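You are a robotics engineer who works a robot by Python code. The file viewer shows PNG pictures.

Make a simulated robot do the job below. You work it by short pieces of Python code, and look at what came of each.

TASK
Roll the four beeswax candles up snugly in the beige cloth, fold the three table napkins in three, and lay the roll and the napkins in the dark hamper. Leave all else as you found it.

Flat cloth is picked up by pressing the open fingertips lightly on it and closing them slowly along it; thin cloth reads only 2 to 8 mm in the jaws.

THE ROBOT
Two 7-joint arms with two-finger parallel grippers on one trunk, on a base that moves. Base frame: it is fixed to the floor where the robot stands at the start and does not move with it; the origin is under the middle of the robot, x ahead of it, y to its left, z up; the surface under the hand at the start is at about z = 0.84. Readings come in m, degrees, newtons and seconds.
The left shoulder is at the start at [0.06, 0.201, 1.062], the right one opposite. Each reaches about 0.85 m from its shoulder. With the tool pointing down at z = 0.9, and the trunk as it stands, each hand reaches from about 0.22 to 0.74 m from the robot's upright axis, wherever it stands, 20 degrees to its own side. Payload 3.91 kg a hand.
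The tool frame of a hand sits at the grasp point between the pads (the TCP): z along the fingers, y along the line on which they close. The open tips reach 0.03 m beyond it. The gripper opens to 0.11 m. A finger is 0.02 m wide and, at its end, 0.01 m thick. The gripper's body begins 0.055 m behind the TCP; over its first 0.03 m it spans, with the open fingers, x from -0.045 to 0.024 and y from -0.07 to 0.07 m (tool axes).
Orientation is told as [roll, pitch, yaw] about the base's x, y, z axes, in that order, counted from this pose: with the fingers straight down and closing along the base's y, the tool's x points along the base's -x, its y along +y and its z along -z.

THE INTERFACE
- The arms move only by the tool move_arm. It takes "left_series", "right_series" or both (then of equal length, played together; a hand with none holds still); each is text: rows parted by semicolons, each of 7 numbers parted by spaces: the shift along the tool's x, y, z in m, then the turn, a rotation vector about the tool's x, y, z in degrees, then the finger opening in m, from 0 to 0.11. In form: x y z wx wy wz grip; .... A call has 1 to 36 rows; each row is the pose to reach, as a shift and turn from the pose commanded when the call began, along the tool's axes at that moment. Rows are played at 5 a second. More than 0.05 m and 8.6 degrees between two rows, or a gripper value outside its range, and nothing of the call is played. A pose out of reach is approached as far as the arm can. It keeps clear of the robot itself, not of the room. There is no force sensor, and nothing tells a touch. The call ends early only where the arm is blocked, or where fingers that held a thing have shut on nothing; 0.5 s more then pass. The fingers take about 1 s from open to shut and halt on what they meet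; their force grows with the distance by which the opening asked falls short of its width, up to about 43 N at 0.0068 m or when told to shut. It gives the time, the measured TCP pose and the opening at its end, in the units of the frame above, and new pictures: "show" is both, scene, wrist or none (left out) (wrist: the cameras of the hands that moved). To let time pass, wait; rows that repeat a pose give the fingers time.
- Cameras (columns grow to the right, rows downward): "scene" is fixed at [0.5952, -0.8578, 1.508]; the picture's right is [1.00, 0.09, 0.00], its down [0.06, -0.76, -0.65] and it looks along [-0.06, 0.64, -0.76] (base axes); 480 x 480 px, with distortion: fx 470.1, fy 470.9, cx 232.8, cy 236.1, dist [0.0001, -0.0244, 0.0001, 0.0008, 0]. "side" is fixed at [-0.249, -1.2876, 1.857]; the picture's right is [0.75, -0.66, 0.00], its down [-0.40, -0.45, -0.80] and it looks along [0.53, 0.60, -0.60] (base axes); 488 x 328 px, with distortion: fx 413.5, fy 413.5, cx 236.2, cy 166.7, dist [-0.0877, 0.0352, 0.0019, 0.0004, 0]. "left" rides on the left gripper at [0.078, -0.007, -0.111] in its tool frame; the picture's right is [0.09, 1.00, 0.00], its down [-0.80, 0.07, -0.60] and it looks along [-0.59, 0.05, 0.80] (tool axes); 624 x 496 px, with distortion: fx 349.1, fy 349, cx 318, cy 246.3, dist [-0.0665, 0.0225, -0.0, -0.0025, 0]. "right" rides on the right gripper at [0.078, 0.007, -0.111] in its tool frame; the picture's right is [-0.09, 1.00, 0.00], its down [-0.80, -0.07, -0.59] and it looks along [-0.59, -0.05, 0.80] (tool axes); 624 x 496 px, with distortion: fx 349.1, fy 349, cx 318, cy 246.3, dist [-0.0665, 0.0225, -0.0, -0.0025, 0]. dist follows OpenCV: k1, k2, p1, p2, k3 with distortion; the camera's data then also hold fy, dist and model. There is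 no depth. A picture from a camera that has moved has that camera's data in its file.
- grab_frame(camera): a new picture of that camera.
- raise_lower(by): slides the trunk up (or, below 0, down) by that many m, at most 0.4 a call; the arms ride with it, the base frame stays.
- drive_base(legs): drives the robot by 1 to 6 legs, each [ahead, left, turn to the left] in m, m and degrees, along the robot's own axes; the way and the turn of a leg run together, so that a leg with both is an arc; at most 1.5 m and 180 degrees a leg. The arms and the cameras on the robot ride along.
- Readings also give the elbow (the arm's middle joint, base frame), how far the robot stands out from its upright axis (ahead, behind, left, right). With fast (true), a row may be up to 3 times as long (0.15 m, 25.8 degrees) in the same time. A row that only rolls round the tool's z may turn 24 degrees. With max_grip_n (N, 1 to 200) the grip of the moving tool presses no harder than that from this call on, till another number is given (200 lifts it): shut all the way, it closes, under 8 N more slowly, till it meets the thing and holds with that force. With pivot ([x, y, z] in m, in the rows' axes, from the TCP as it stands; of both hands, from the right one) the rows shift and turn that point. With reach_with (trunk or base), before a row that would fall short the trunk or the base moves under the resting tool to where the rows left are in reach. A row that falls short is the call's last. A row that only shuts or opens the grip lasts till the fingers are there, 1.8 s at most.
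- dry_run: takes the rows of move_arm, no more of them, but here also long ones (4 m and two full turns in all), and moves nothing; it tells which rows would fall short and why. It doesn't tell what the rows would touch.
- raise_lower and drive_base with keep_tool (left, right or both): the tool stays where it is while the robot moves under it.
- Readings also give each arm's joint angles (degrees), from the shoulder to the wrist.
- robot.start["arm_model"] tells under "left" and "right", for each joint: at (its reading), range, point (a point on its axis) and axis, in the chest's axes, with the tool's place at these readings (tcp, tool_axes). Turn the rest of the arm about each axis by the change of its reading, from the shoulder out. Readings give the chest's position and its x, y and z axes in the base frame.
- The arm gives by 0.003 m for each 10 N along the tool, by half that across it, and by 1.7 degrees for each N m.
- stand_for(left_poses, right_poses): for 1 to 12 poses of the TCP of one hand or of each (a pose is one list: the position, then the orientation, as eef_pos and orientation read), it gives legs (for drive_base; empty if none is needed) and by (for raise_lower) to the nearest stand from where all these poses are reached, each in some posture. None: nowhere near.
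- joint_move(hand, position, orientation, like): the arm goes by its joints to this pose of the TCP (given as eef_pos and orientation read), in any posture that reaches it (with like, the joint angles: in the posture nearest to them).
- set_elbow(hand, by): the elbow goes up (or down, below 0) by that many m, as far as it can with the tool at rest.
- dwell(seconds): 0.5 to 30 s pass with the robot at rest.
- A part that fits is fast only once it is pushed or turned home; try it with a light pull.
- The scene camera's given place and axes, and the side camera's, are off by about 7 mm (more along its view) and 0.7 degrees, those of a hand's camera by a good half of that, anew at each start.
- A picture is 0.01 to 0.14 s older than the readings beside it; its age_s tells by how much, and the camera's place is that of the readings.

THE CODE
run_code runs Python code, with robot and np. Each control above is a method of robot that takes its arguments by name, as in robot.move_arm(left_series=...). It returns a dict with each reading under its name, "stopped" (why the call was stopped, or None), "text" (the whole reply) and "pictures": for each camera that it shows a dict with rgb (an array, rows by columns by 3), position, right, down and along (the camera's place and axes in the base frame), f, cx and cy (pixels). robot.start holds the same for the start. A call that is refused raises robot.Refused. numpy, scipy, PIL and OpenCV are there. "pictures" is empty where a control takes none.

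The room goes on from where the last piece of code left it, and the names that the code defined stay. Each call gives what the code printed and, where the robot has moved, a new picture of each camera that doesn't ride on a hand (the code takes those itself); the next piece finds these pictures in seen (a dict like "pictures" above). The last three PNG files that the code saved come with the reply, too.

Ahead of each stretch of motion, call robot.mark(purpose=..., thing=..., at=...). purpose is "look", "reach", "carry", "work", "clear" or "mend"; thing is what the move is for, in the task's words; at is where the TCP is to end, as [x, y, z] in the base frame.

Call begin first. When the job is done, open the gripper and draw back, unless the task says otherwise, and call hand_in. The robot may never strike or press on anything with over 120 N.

Request:
begin()

```text
The code runs in /workdir/runs/start0.
time_s: 0.0
left_eef_pos: [0.4456, -0.0169, 1.0971]
left_orientation: [0.0, 0.1, 0.0]
left_grip_width: 0.1099
left_joint angles: [-35.2, 34.9, 2.3, 78.7, -17.5, 79.4, 42.5]
left_elbow: [0.218, 0.192, 1.36]
right_eef_pos: [0.2996, -0.4443, 1.0569]
right_orientation: [0.0, 0.1, 0.1]
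right_grip_width: 0.1099
right_joint angles: [4.9, -3.6, -27.2, 105.3, -20.1, 68.2, -26.3]
right_elbow: [0.039, -0.315, 1.379]
trunk travel left (down, up): [-0.506, 0.084]
robot x, y, heading: [-0.0008, 0.0023, -0.0]
stands out: [0.5, 0.29, 0.3, 0.52]
chest position: [0.0014, -0.001, 1.0615]
chest axes: [[1.0, 0.0, -0.0013], [0.0, 1.0, 0.001], [0.0013, -0.001, 1.0]]
at 0 s; pictures: scene, side
```

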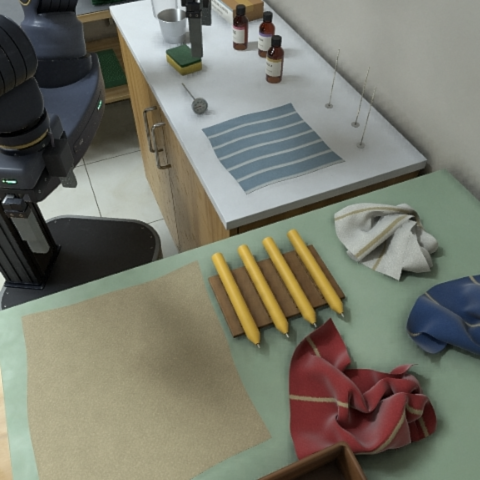

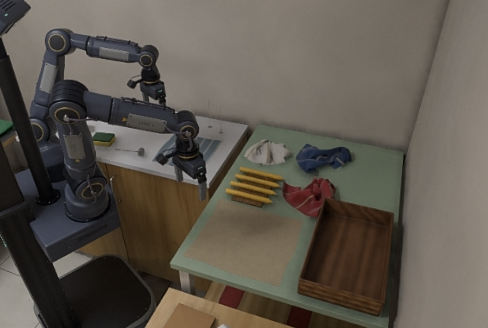

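```python
import numpy as np, cv2
from PIL import Image
print(robot.start.keys())
P={}
for c in ['scene','side','left','right']:
    r=robot.grab_frame(camera=c)
    p=r['pictures'][c]; P[c]=p
    print(c,{k:v for k,v in p.items() if k!='rgb'})
    im=Image.fromarray(p['rgb']); 
    s=3 if c=='side' else 2
    im.resize((im.width*s,im.height*s),Image.LANCZOS).save(f'{c}0.png')
print(robot.start['arm_model'])
print(r['text'])
```

```text
dict_keys(['stopped', 'text', 'time_s', 'left_eef_pos', 'left_orientation', 'left_grip_width', 'left_joint angles', 'left_elbow', 'right_eef_pos', 'right_orientation', 'right_grip_width', 'right_joint angles', 'right_elbow', 'trunk travel left (down, up)', 'robot x, y, heading', 'stands out', 'chest position', 'chest axes', 'pictures', 'arm_model'])
scene {'position': array([ 0.5952, -0.8578,  1.508 ]), 'right': array([0.9964, 0.0852, 0.    ]), 'down': array([ 0.0649, -0.7595, -0.6472]), 'along': array([-0.0551,  0.6449, -0.7623]), 'f': 470.1, 'cx': 232.8, 'cy': 236.1, 'fy': 470.9, 'dist': array([ 0.0001, -0.0244,  0.0001,  0.0008,  0.    ]), 'model': 'radial', 'age_s': 0.033}
side {'position': array([-0.249 , -1.2876,  1.857 ]), 'right': array([ 0.7501, -0.6613,  0.    ]), 'down': array([-0.3971, -0.4505, -0.7996]), 'along': array([ 0.5288,  0.5998, -0.6005]), 'f': 413.5, 'cx': 236.2, 'cy': 166.7, 'fy': 413.5, 'dist': array([-0.0877,  0.0352,  0.0019,  0.0004,  0.    ]), 'model': 'radial', 'age_s': 0.051}
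left {'position': array([ 0.3681, -0.0235,  1.2091]), 'right': array([-0.0889,  0.9961,  0.0011]), 'down': array([0.801 , 0.0708, 0.5944]), 'along': array([ 0.5921,  0.0536, -0.8042]), 'f': 349.1, 'cx': 318.0, 'cy': 246.3, 'fy': 349.0, 'dist': array([-0.0665,  0.0225, -0.    , -0.0025,  0.    ]), 'model': 'radial', 'age_s': 0.037}
right {'position': array([ 0.2217, -0.4374,  1.1687]), 'right': array([0.0858, 0.9963, 0.0014]), 'down': array([ 0.802 , -0.0699,  0.5932]), 'along': array([ 0.5912, -0.0498, -0.805 ]), 'f': 349.1, 'cx': 318.0, 'cy': 246.3, 'fy': 349.0, 'dist': array([-0.0665,  0.0225, -0.    , -0.0025,  0.    ]), 'model': 'radial', 'age_s': 0.057}
{'left': {'at': [-35.25, 34.92, 2.35, 78.72, -17.47, 79.37, 42.55], 'range': [[-129.0, 129.0], [-84.0, 118.0], [-147.0, 147.0], [2.0, 152.0], [-164.0, 164.0], [-115.0, 115.0], [-172.0, 172.0]], 'point': [[0.0588, 0.1471, -0.151], [0.0586, 0.2025, 0.0001], [0.1059, 0.1996, 0.0898], [0.2162, 0.1929, 0.299], [0.2885, 0.1265, 0.2808], [0.4423, -0.0145, 0.2421], [0.4424, -0.0146, 0.1721]], 'axis': [[-0.0013, 0.3438, 0.939], [0.5775, 0.7669, -0.28], [-0.4663, 0.0283, -0.8842], [0.6044, 0.74, -0.2951], [-0.7247, 0.6646, 0.1823], [0.6759, 0.737, 0.0001], [-0.0017, 0.0014, 1.0]], 'slides': [False, False, False, False, False, False, False], 'tcp': [0.4426, -0.0147, 0.0371], 'tool_axes': [[-1.0, -0.0004, -0.0017], [-0.0004, 1.0, -0.0014], [0.0017, -0.0014, -1.0]]}, 'right': {'at': [4.86, -3.65, -27.17, 105.34, -20.08, 68.17, -26.3], 'range': [[-129.0, 129.0], [-84.0, 118.0], [-147.0, 147.0], [2.0, 152.0], [-164.0, 164.0], [-115.0, 115.0], [-172.0, 172.0]], 'point': [[0.0588, -0.1453, -0.1507], [0.0586, -0.2004, 0.0005], [0.052, -0.2345, 0.0958], [0.0367, -0.314, 0.3181], [0.1199, -0.355, 0.281], [0.2966, -0.442, 0.2023], [0.2967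, -0.4421, 0.1323]], 'axis': [[0.0013, 0.342, -0.9397], [0.0843, 0.9363, 0.3409], [-0.0647, -0.3362, 0.9396], [0.5291, 0.7868, 0.318], [0.8331, -0.4103, -0.3711], [0.4415, 0.8973, -0.0009], [0.0004, -0.0012, -1.0]], 'slides': [False, False, False, False, False, False, False], 'tcp': [0.2967, -0.4422, -0.0027], 'tool_axes': [[-1.0, -0.0018, -0.0004], [-0.0018, 1.0, -0.0012], [0.0004, -0.0012, -1.0]]}}
taken
at 0 s; pictures: side0.png, left0.png, right0.png
```

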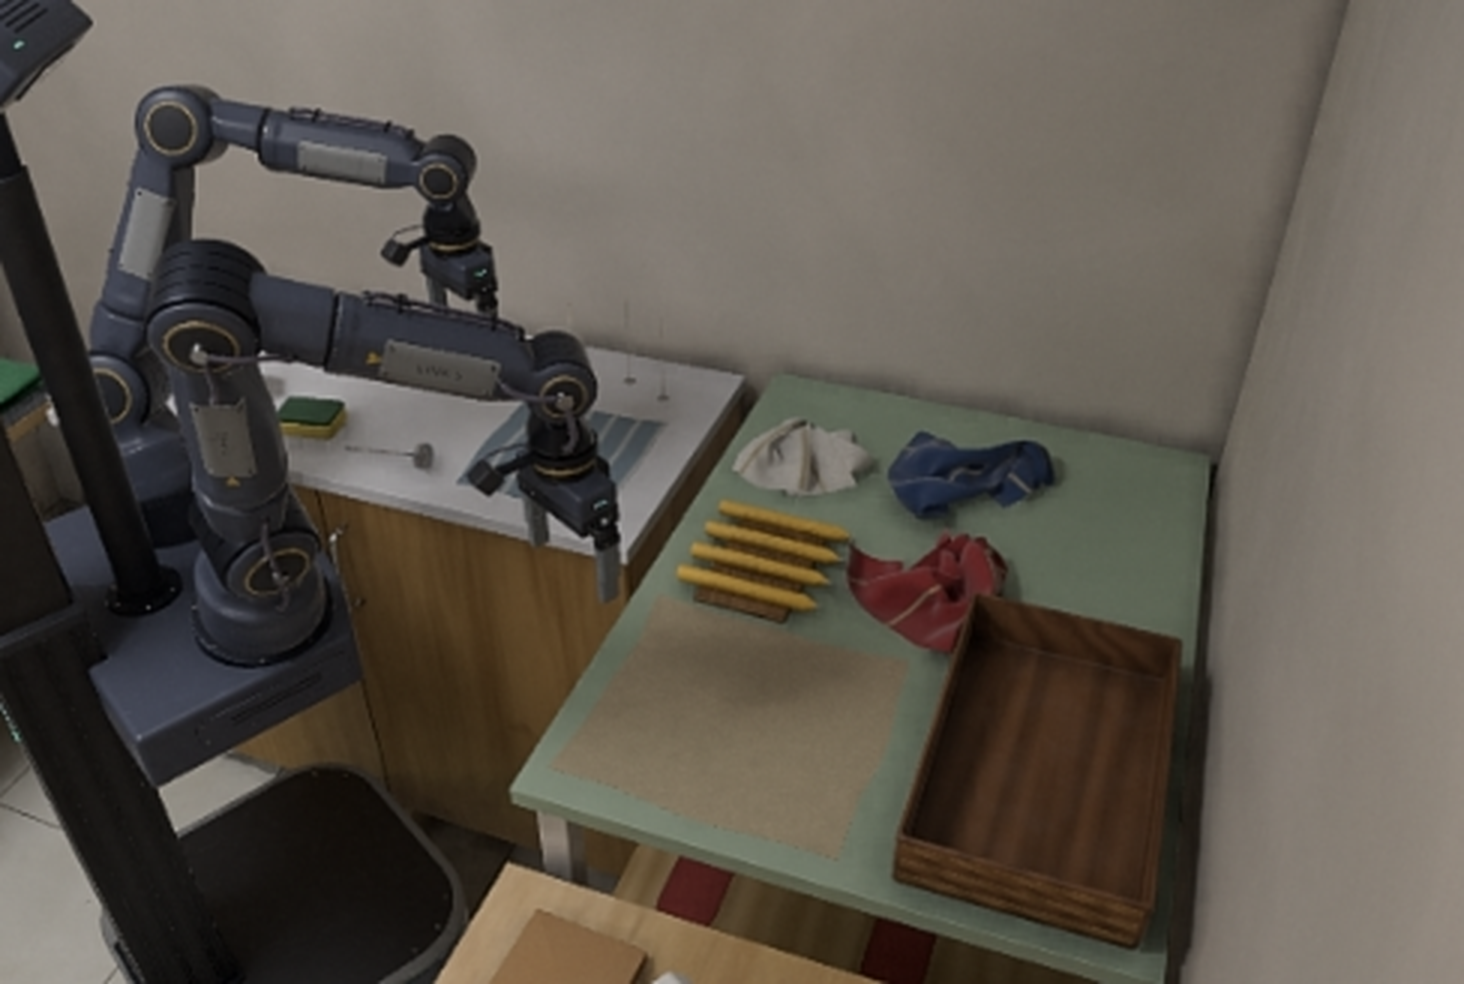

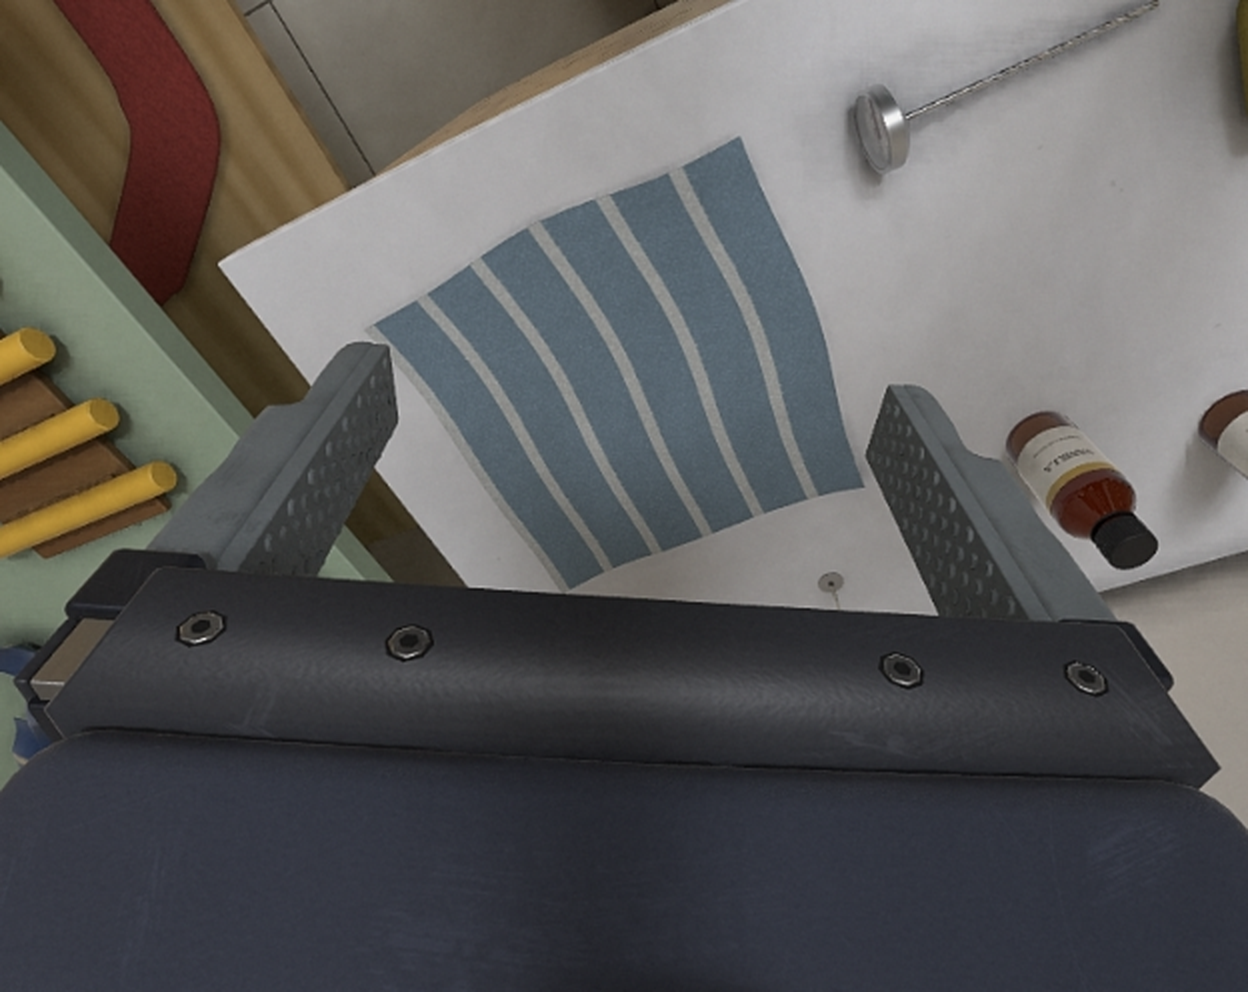

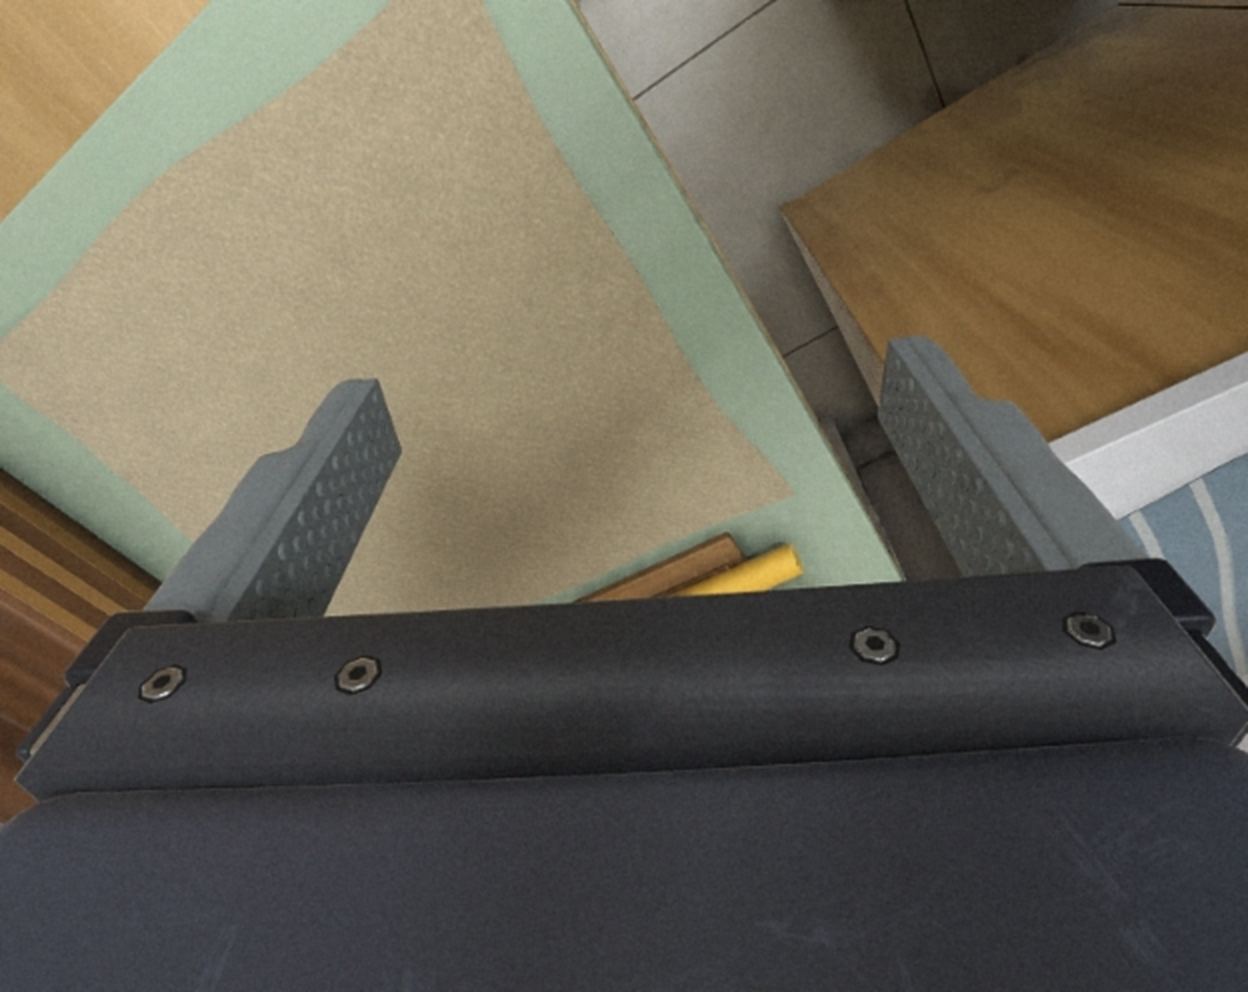

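```python
def Kd(p):
    return np.array([[p['f'],0,p['cx']],[0,p.get('fy',p['f']),p['cy']],[0,0,1]]), np.array(p.get('dist',np.zeros(5)),float)
def Rc(p): return np.array([p['right'],p['down'],p['along']],float)
def ray(p,u,v):
    K,d=Kd(p)
    x=cv2.undistortPoints(np.array([[[u,v]]],float),K,d)[0,0]
    r=Rc(p).T@np.array([x[0],x[1],1.]); return r/np.linalg.norm(r)
def onz(p,u,v,z):
    r=ray(p,u,v); o=np.array(p['position']); return o+r*(z-o[2])/r[2]
def proj(p,X):
    K,d=Kd(p); X=np.atleast_2d(X).astype(float)
    C=(X-p['position'])@Rc(p).T
    x=C[:,0]/C[:,2]; y=C[:,1]/C[:,2]; r2=x*x+y*y
    k=1+d[0]*r2+d[1]*r2*r2+d[4]*r2**3
    xd=x*k+2*d[2]*x*y+d[3]*(r2+2*x*x); yd=y*k+d[2]*(r2+2*y*y)+2*d[3]*x*y
    out=np.c_[K[0,0]*xd+K[0,2],K[1,1]*yd+K[1,2]]
    out[(C[:,2]<=0.01)|(r2>2.5)]=-1000
    return out
def tri(obs):
    A=np.zeros((3,3));b=np.zeros(3)
    for p,u,v in obs:
        r=ray(p,u,v);M=np.eye(3)-np.outer(r,r);A+=M;b+=M@p['position']
    X=np.linalg.solve(A,b)
    return X,[np.round(proj(p,X)[0]-[u,v],1) for p,u,v in obs]
def save(p,name,s=2,crop=None):
    a=p['rgb']
    if crop: a=a[crop[1]:crop[3],crop[0]:crop[2]]
    im=Image.fromarray(a); im.resize((int(im.width*s),int(im.height*s)),Image.LANCZOS).save(name)
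save(P['scene'],'scene0.png',3)
sc,sd=P['scene'],P['side']
def s3(u,v): return ((u+.5)/3-.5,(v+.5)/3-.5)
def s2(u,v): return ((u+.5)/2-.5,(v+.5)/2-.5)
print('cloth corner near board',tri([(sc,199,262),(sd,*s3(665,597)),(P['right'],*s2(795,493))]))
print('cloth corner far',tri([(sc,272,437),(sd,*s3(910,661))]))
print('cloth corner',tri([(sc,23,316),(sd,*s3(553,765))]))
print('table corner',tri([(sc,440,170),(sd,*s3(775,377))]))
print('white corner',tri([(sc,226,222),(sd,*s3(624,556)),(P['left'],*s2(220,263))]))
```

```text
cloth corner near board (array([ 0.48940038, -0.35727009,  0.82101795]), [array([-0.8,  5.9]), array([-1.3, -1.4]), array([2.6, 2.3])])
cloth corner far (array([ 0.63311607, -0.64400435,  0.82011529]), [array([0.7, 2.5]), array([-0.8, -0.5])])
cloth corner (array([ 0.21704253, -0.49407889,  0.82783755]), [array([0.2, 4.8]), array([-1.6, -1.8])])
table corner (array([ 0.98235362, -0.04776336,  0.8091053 ]), [array([-0.4,  3.4]), array([-0.6, -1.4])])
white corner (array([ 0.51932746, -0.24670226,  0.81076466]), [array([-5.1,  5.1]), array([ 0.6, -2.7]), array([5.4, 2.4])])
at 0 s; pictures: scene0.png
```

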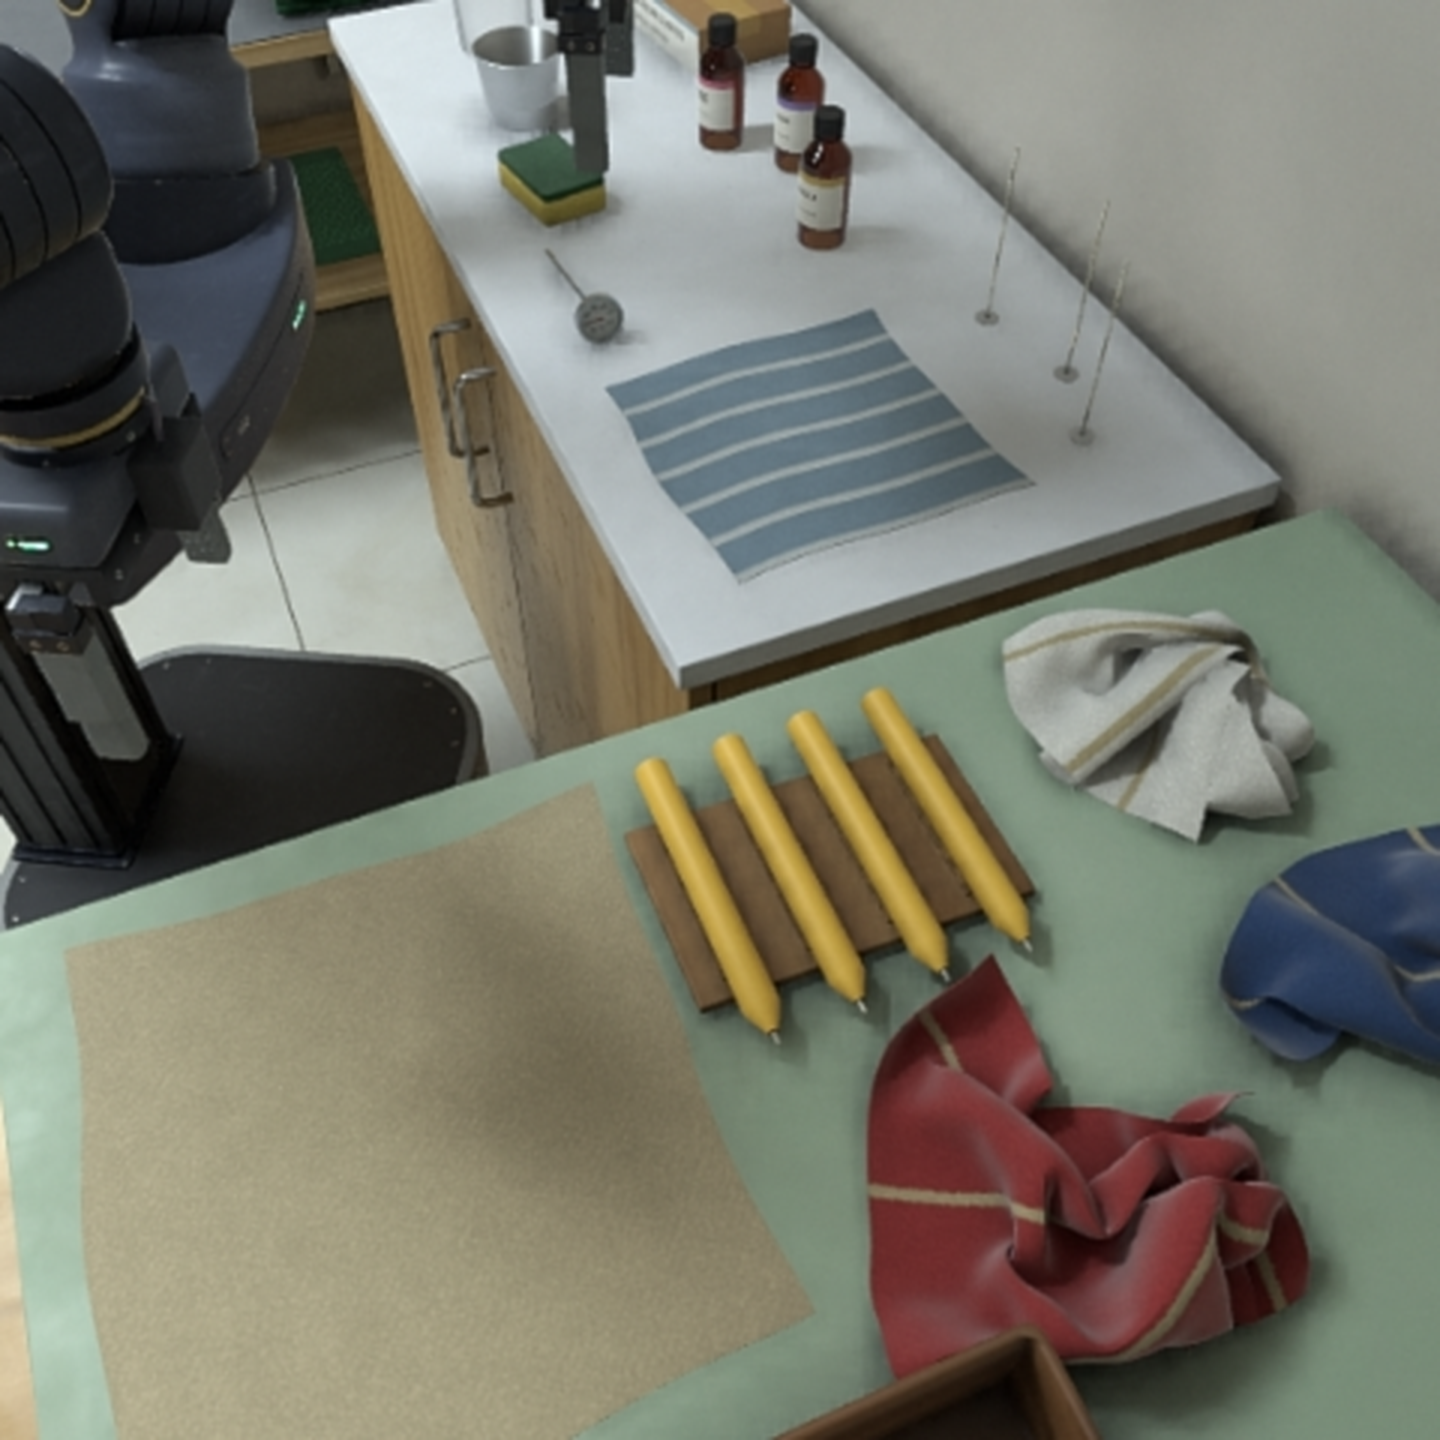

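```python
def grid(p,name,crop,s,step=10):
    a=p['rgb'][crop[1]:crop[3],crop[0]:crop[2]]
    a=cv2.resize(a,None,fx=s,fy=s,interpolation=cv2.INTER_CUBIC).copy()
    for u in range((crop[0]//step+1)*step,crop[2],step):
        x=int((u-crop[0]+.5)*s); cv2.line(a,(x,0),(x,8),(255,255,0),1); cv2.putText(a,str(u),(x-12,20),0,0.38,(255,255,0),1)
        for v in range((crop[1]//step+1)*step,crop[3],step):
            y=int((v-crop[1]+.5)*s); cv2.circle(a,(x,y),1,(255,0,255),-1)
    for v in range((crop[1]//step+1)*step,crop[3],step):
        y=int((v-crop[1]+.5)*s); cv2.putText(a,str(v),(2,y+4),0,0.38,(255,255,0),1)
    Image.fromarray(a).save(name)
def avg(cam,n=6):
    ps=[robot.grab_frame(camera=cam)['pictures'][cam] for i in range(n)]
    p=dict(ps[-1]); p['rgb']=np.mean([q['rgb'].astype(float) for q in ps],0).round().astype(np.uint8); return p
sd=avg('side'); sc=avg('scene')
grid(sd,'a.png',(140,95,290,225),8)
grid(sd,'b.png',(160,115,420,328),5)
```

```text
at 0 s; pictures: a.png, b.png
```

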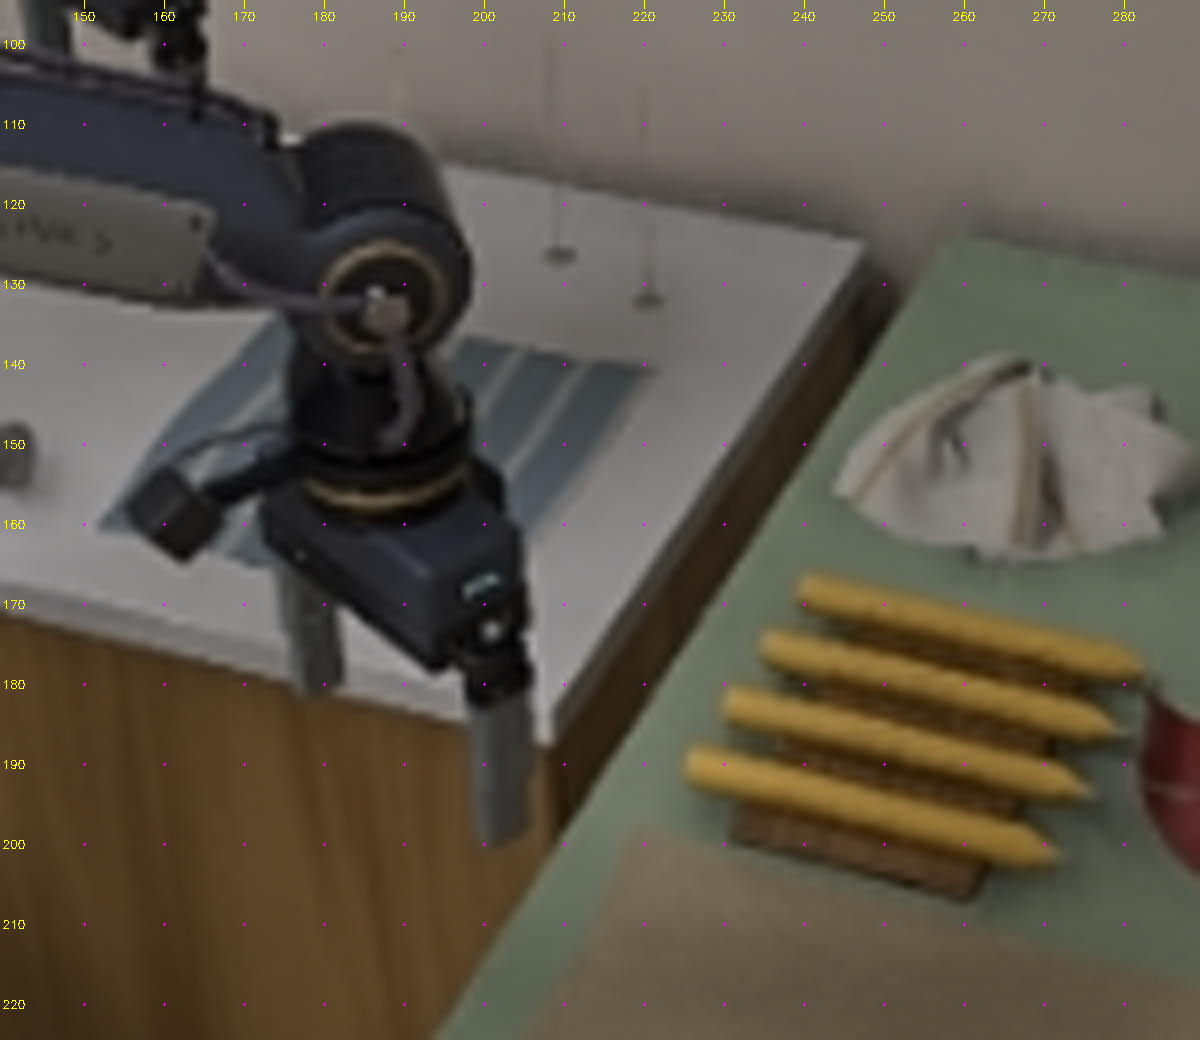

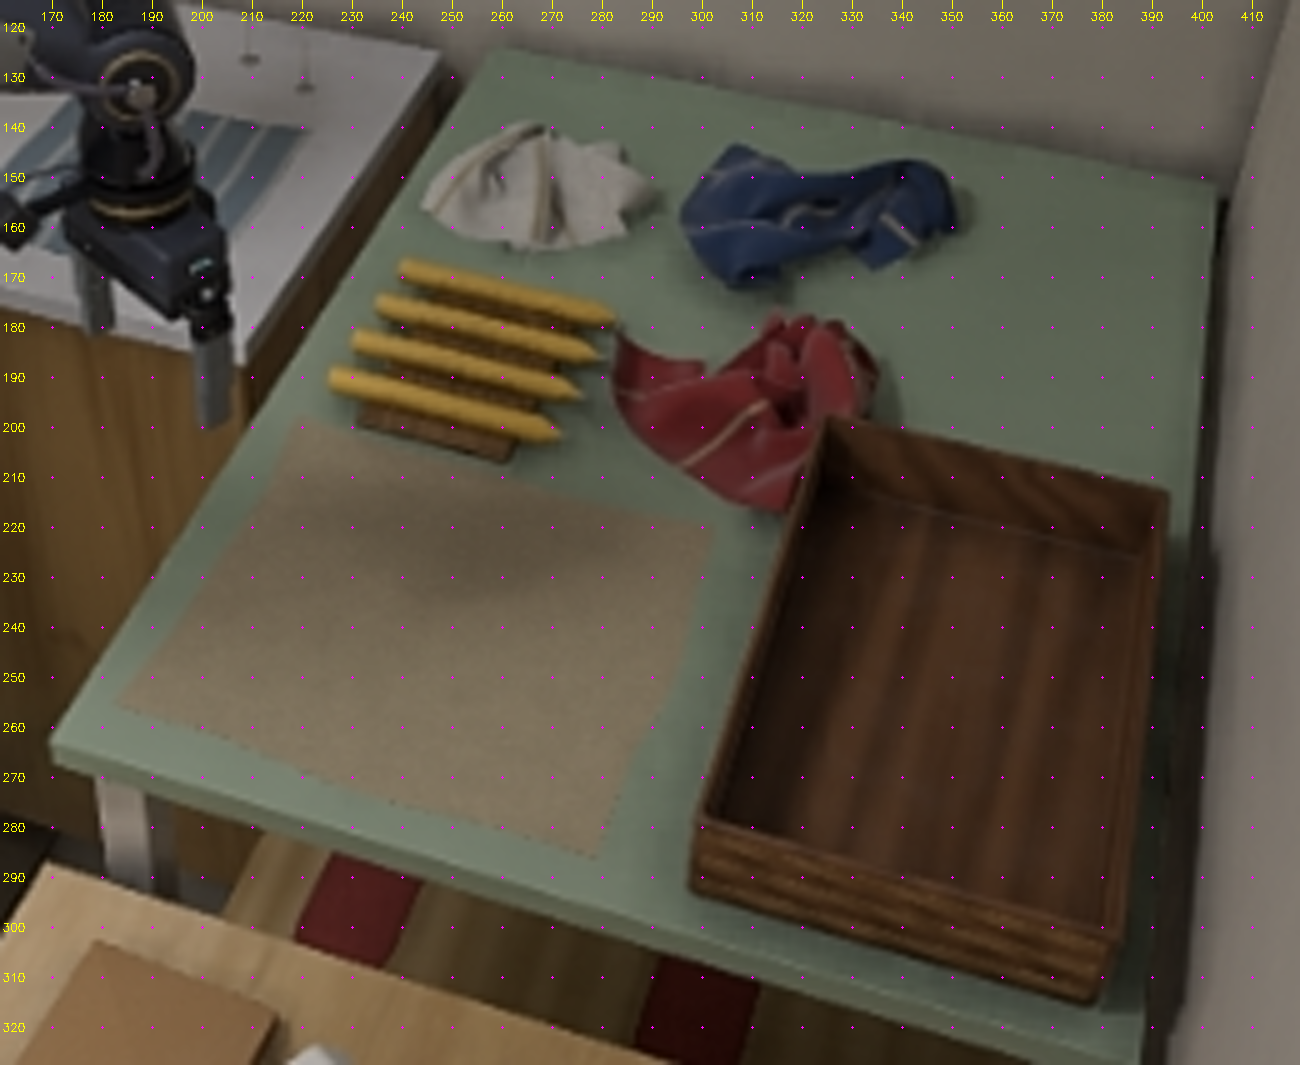

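```python
from scipy.optimize import least_squares
from scipy.spatial.transform import Rotation as Rot
def adj(p,d):
    q=dict(p); R=Rot.from_rotvec(d[3:6]).as_matrix()
    q['position']=np.array(p['position'])+d[:3]
    for k in ['right','down','along']: q[k]=R@np.array(p[k])
    return q
cams={'sc':sc,'sd':sd,'l':P['left'],'r':P['right']}
pts={
 'st1':dict(sc=s3(607,387),l=s2(740,137),sd=(151.5,160.3),z='w'),
 'st2':dict(sc=s3(873,310),l=s2(863,485),z='w'),
 'st3':dict(sc=s3(1035,484),l=s2(566,591),sd=(222.3,140.4),z='w'),
 'st4':dict(sc=s3(741,582),l=s2(366,328),z='w'),
 'wc':dict(sc=s3(680,669),l=s2(219,263),sd=(208.3,184),z='w'),
 'wc2':dict(sc=s3(1281,480),sd=(247.8,124.8),z='w'),
 'tab1':dict(sc=s3(987,317),l=s2(831,581),z='w'),
 'tab2':dict(sc=s3(1066,373),sd=(209.4,126.3),z='w'),
 'tab3':dict(sc=s3(1081,436),sd=(220.6,132),z='w'),
 'c1':dict(sc=s3(594,783),r=s2(795,493),sd=(219,197.6),z='g'),
 'c2':dict(sc=s3(815,1310),sd=(303,220.3),z='g'),
 'c3':dict(sc=s3(66,951),sd=(183,255.3),z='g'),
 'tc':dict(sc=s3(1325,508),sd=(258,123.8),z='g'),
 'b1':dict(sc=s3(625,835),r=s2(728,533),z=None),
 'k1':dict(sc=s3(651,768),r=s2(795,562),sd=(225.6,190),z='c'),
 'k2':dict(sc=s3(727,744),l=s2(37,345),sd=(230.3,182.4),z='c'),
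 'k3':dict(sc=s3(802,721),l=s2(102,416),sd=(235,175.2),z='c'),
 'k4':dict(sc=s3(877,697),l=s2(161,479),sd=(239.7,168),z='c'),
 'h':dict(sc=s3(1031,1328),sd=(324,198),z=None),
}
names=list(pts); cn=list(cams)
X0=[tri([(cams[c],*pts[n][c]) for c in cn if c in pts[n]])[0] for n in names]
# finger tips of right hand in side picture
Tr=np.array(robot.start['right_eef_pos'])
known=[('sd',Tr+[0,-0.06,-0.03],(202.3,199.5)),('sd',Tr+[0,0.06,-0.03],(179.7,181.3)),('sc',Tr+[0,-0.06,-0.03],s3(122,755)),('sc',Tr+[0,0.06,-0.03],s3(211,556))]
def res(x):
    out=[];C={}
    for i,c in enumerate(cn):
        d=x[6*i:6*i+6];C[c]=adj(cams[c],d); s=1 if c in('sc','sd') else .55
        out+=list(d[:3]/(0.006*s))+list(d[3:]/(np.radians(.55)*s))
    zz=dict(w=x[24],g=x[25],c=x[26])
    for j,n in enumerate(names):
        X=x[27+3*j:30+3*j]
        for c in cn:
            if c in pts[n]: out+=list((proj(C[c],X)[0]-pts[n][c])/0.6)
        if pts[n]['z']: out.append((X[2]-zz[pts[n]['z']])/0.001)
    for c,X,uv in known: out+=list((proj(C[c],X)[0]-uv)/1.5)
    return np.array(out)
x0=np.r_[np.zeros(24),.84,.82,.84,np.ravel(X0)]
s=least_squares(res,x0,loss='soft_l1')
print(s.cost,len(s.fun)); print(np.round(s.x[:24].reshape(4,6)*[1000,1000,1000,57.3,57.3,57.3],2)); print(s.x[24:27])
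cov=np.linalg.inv(s.jac.T@s.jac); print(np.sqrt(np.diag(cov))[24:27])
for j,n in enumerate(names): print(n,np.round(s.x[27+3*j:30+3*j],4))
print(np.round(s.fun[-8:],1))
D={'scene':s.x[:6],'side':s.x[6:12]}
```

```text
11.399408339524395 141
[[-10.01   1.97   1.96  -0.61  -0.13   0.67]
 [  1.77   2.16   4.34   0.1    0.06   0.06]
 [ -0.07   0.26  -0.08  -0.02   0.03  -0.16]
 [  1.84   1.41   0.16   0.04  -0.09   0.07]]
[0.81825071 0.83933102 0.85907292]
[0.00318878 0.00306102 0.00278063]
st1 [0.4251 0.0355 0.8184]
st2 [0.634  0.1583 0.8188]
st3 [ 0.755  -0.0447  0.8179]
st4 [ 0.5471 -0.1693  0.8185]
wc [ 0.5137 -0.2496  0.8173]
wc2 [ 0.936  -0.0232  0.8182]
tab1 [0.7267 0.1593 0.8183]
tab2 [0.7868 0.0901 0.8183]
tab3 [0.793  0.0128 0.8183]
c1 [ 0.4749 -0.3627  0.8388]
c2 [ 0.6191 -0.651   0.8393]
c3 [ 0.2075 -0.5045  0.8397]
tc [ 0.9514 -0.0758  0.8394]
b1 [ 0.4987 -0.4025  0.843 ]
k1 [ 0.5102 -0.3645  0.8594]
k2 [ 0.5522 -0.3411  0.8584]
k3 [ 0.5956 -0.32    0.859 ]
k4 [ 0.6394 -0.2981  0.8595]
h [ 0.7041 -0.6692  0.9046]
[-0.1 -0.2 -0.2 -0.4  0.2 -0.9 -0.1  0.5]
at 0 s; pictures: none, as the robot has not moved
```

```python
ZT=0.839
def cam(c,n=3):
    p=avg(c,n)
    return adj(p,D[c]) if c in D else p
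SC=adj(sc,D['scene']); SD=adj(sd,D['side'])
cs=[onz(SD,*uv,ZT) for uv in [(170,262.5),(258,123.8),(403,151.5),(388,322)]]
print(np.round(cs,4))
e=cs[1]-cs[0]; ang=np.degrees(np.arctan2(e[1],e[0])); print(ang,np.linalg.norm(e),np.linalg.norm(cs[2]-cs[1]))
# table frame: a = away from the robot (into the table), b = to the left along the near edge
TH=np.radians(ang-90); O=cs[0][:2].copy()
A_=np.array([np.cos(TH),np.sin(TH)]); B_=np.array([-np.sin(TH),np.cos(TH)])
def W(a,b,h=0): return np.r_[O+a*A_+b*B_,ZT+h]
def T(X): X=np.asarray(X); return np.array([(X[:2]-O)@A_,(X[:2]-O)@B_,X[2]-ZT])
def top(p,name=None,ar=(-0.1,0.75),br=(-0.1,1.05),h=0.0,ppm=1000,step=0.05,marks=()):
    # picture: up = +a, left = +b
    H=int((ar[1]-ar[0])*ppm); Wd=int((br[1]-br[0])*ppm)
    aa,bb=np.meshgrid(ar[1]-(np.arange(H)+.5)/ppm,br[1]-(np.arange(Wd)+.5)/ppm,indexing='ij')
    X=np.c_[O[0]+aa.ravel()*A_[0]+bb.ravel()*B_[0],O[1]+aa.ravel()*A_[1]+bb.ravel()*B_[1],np.full(aa.size,ZT+h)]
    uv=proj(p,X).astype(np.float32)
    im=cv2.remap(p['rgb'],uv[:,0].reshape(H,Wd),uv[:,1].reshape(H,Wd),cv2.INTER_CUBIC)
    raw=im.copy()
    if step:
        for a in np.arange(np.ceil(ar[0]/step)*step,ar[1],step):
            y=int((ar[1]-a)*ppm); cv2.putText(im,'%.2f'%a,(2,y+4),0,0.42,(255,255,0),1)
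            for b in np.arange(np.ceil(br[0]/step)*step,br[1],step):
                x=int((br[1]-b)*ppm); cv2.drawMarker(im,(x,y),(255,0,255),cv2.MARKER_CROSS,5,1)
        for b in np.arange(np.ceil(br[0]/step)*step,br[1],step):
            x=int((br[1]-b)*ppm); cv2.putText(im,'%.2f'%b,(x-15,12),0,0.42,(255,255,0),1)
    for m in marks: cv2.circle(im,(int((br[1]-m[1])*ppm),int((ar[1]-m[0])*ppm)),4,(0,255,255),1)
    if name: Image.fromarray(im).save(name)
    return raw
top(SC,'a.png'); top(SD,'b.png')
print('robot',T([0,0,0]),np.degrees(TH))
for uv in [(324,198),(393.5,213),(384,303),(299,279)]: print('hamper',T(onz(SD,*uv,0.9046)))
for uv in [(170,289),(167,287),(290,327)]: print('other table',T(onz(SD,*uv,0.8)))
```

```text
[[ 0.1611 -0.5011  0.839 ]
 [ 0.9559 -0.0729  0.839 ]
 [ 1.2742 -0.6617  0.839 ]
 [ 0.4928 -1.0806  0.839 ]]
28.317636622635867 0.9028408810158941 0.6693976908106031
robot [-0.51756969  0.09592913 -0.839     ] -61.68236337736413
hamper [0.40472076 0.39862802 0.0656    ]
hamper [0.64259173 0.40324927 0.0656    ]
hamper [0.64142388 0.02545443 0.0656    ]
hamper [0.40428789 0.02650169 0.0656    ]
other table [ 0.02971932 -0.06599712 -0.039     ]
other table [ 0.01751255 -0.06260917 -0.039     ]
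other table [ 0.41031036 -0.0643593  -0.039     ]
at 0 s; pictures: a.png, b.png
```

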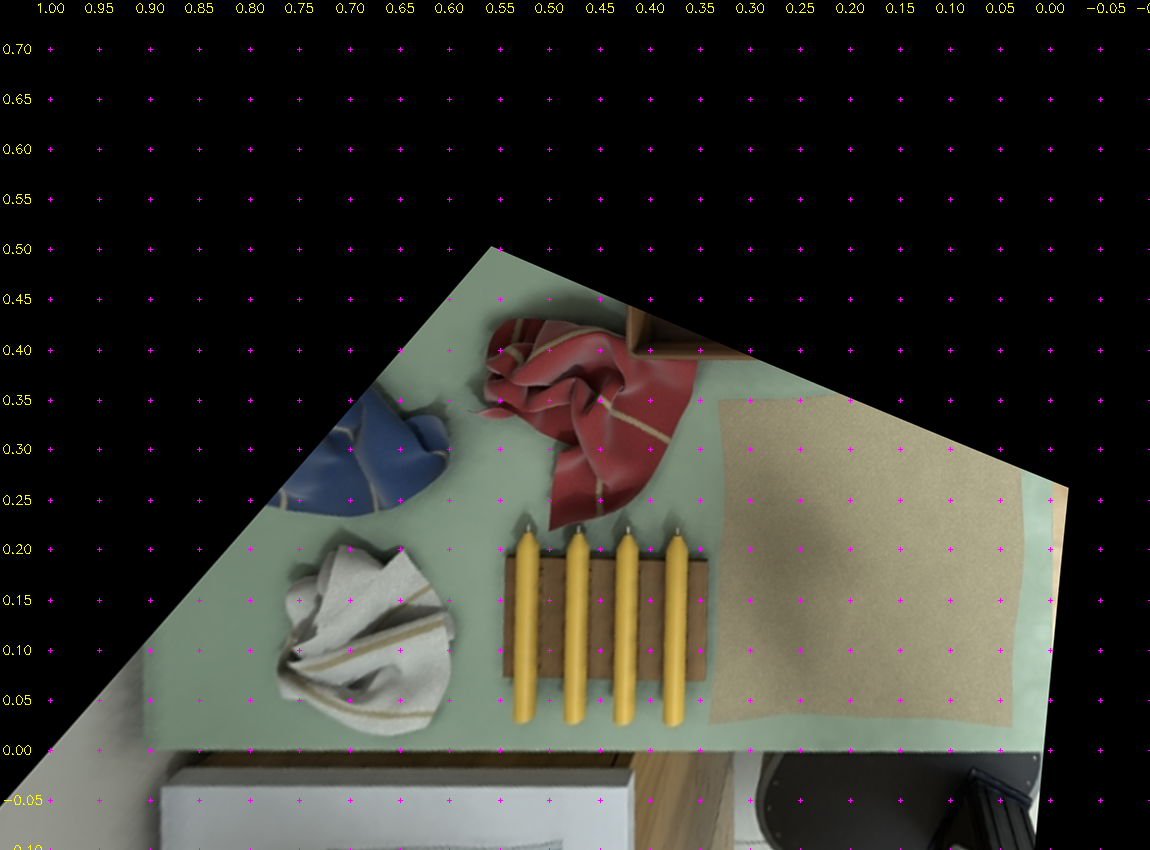

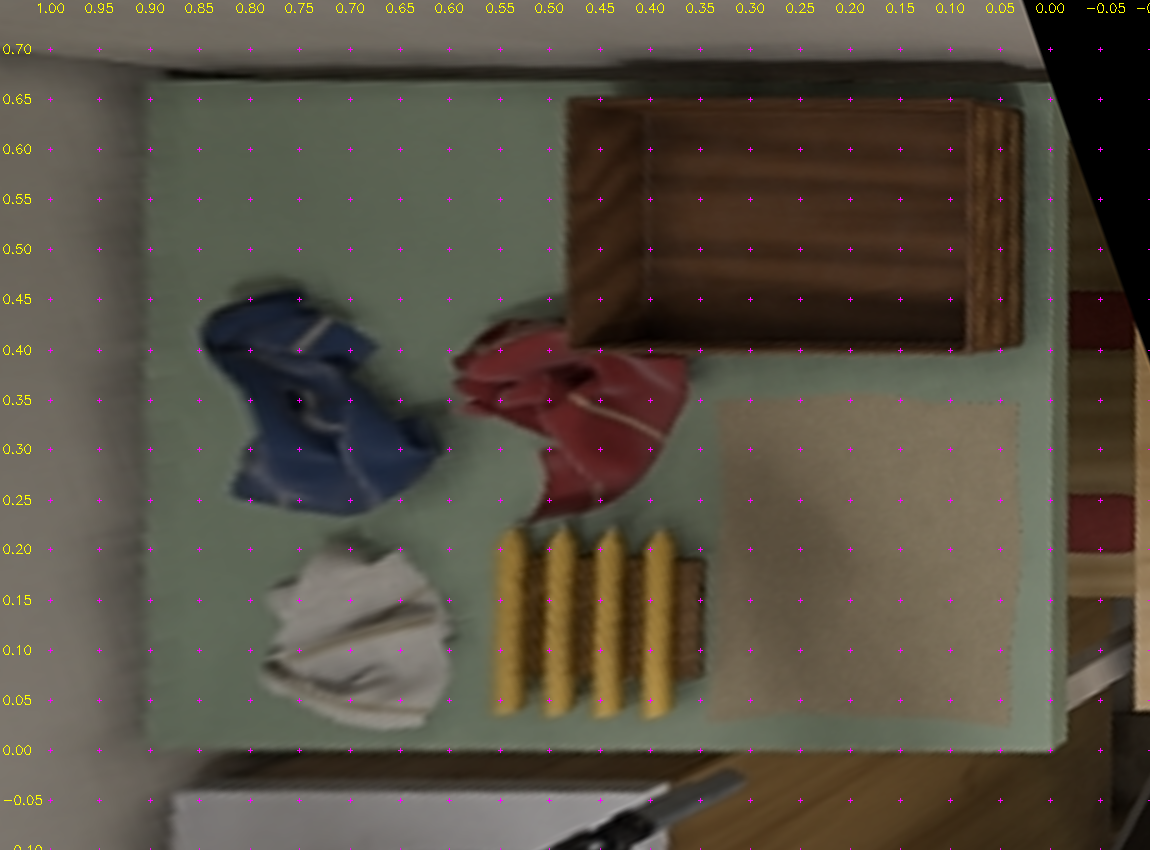

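```python
def bright(p,g=0.6):
    q=dict(p); q['rgb']=(255*(p['rgb']/255.)**g).astype(np.uint8); return q
grid(bright(SD),'a.png',(0,130,260,328),5)
grid(bright(SC),'b.png',(0,0,240,330),4)
print(robot.stand_for(left_poses=[list(W(0.52,0.30,0.04))+[0,0,-62+90],list(W(0.05,0.30,0.03))+[0,0,-62+90]],right_poses=[list(W(0.52,0.08,0.04))+[0,0,-62+90],list(W(0.05,0.08,0.03))+[0,0,-62+90]]))
```

```text
{'stopped': None, 'text': 'legs: None\nby: None', 'legs': None, 'by': None, 'pictures': {}}
at 0 s; pictures: scene, side, a.png, b.png
```

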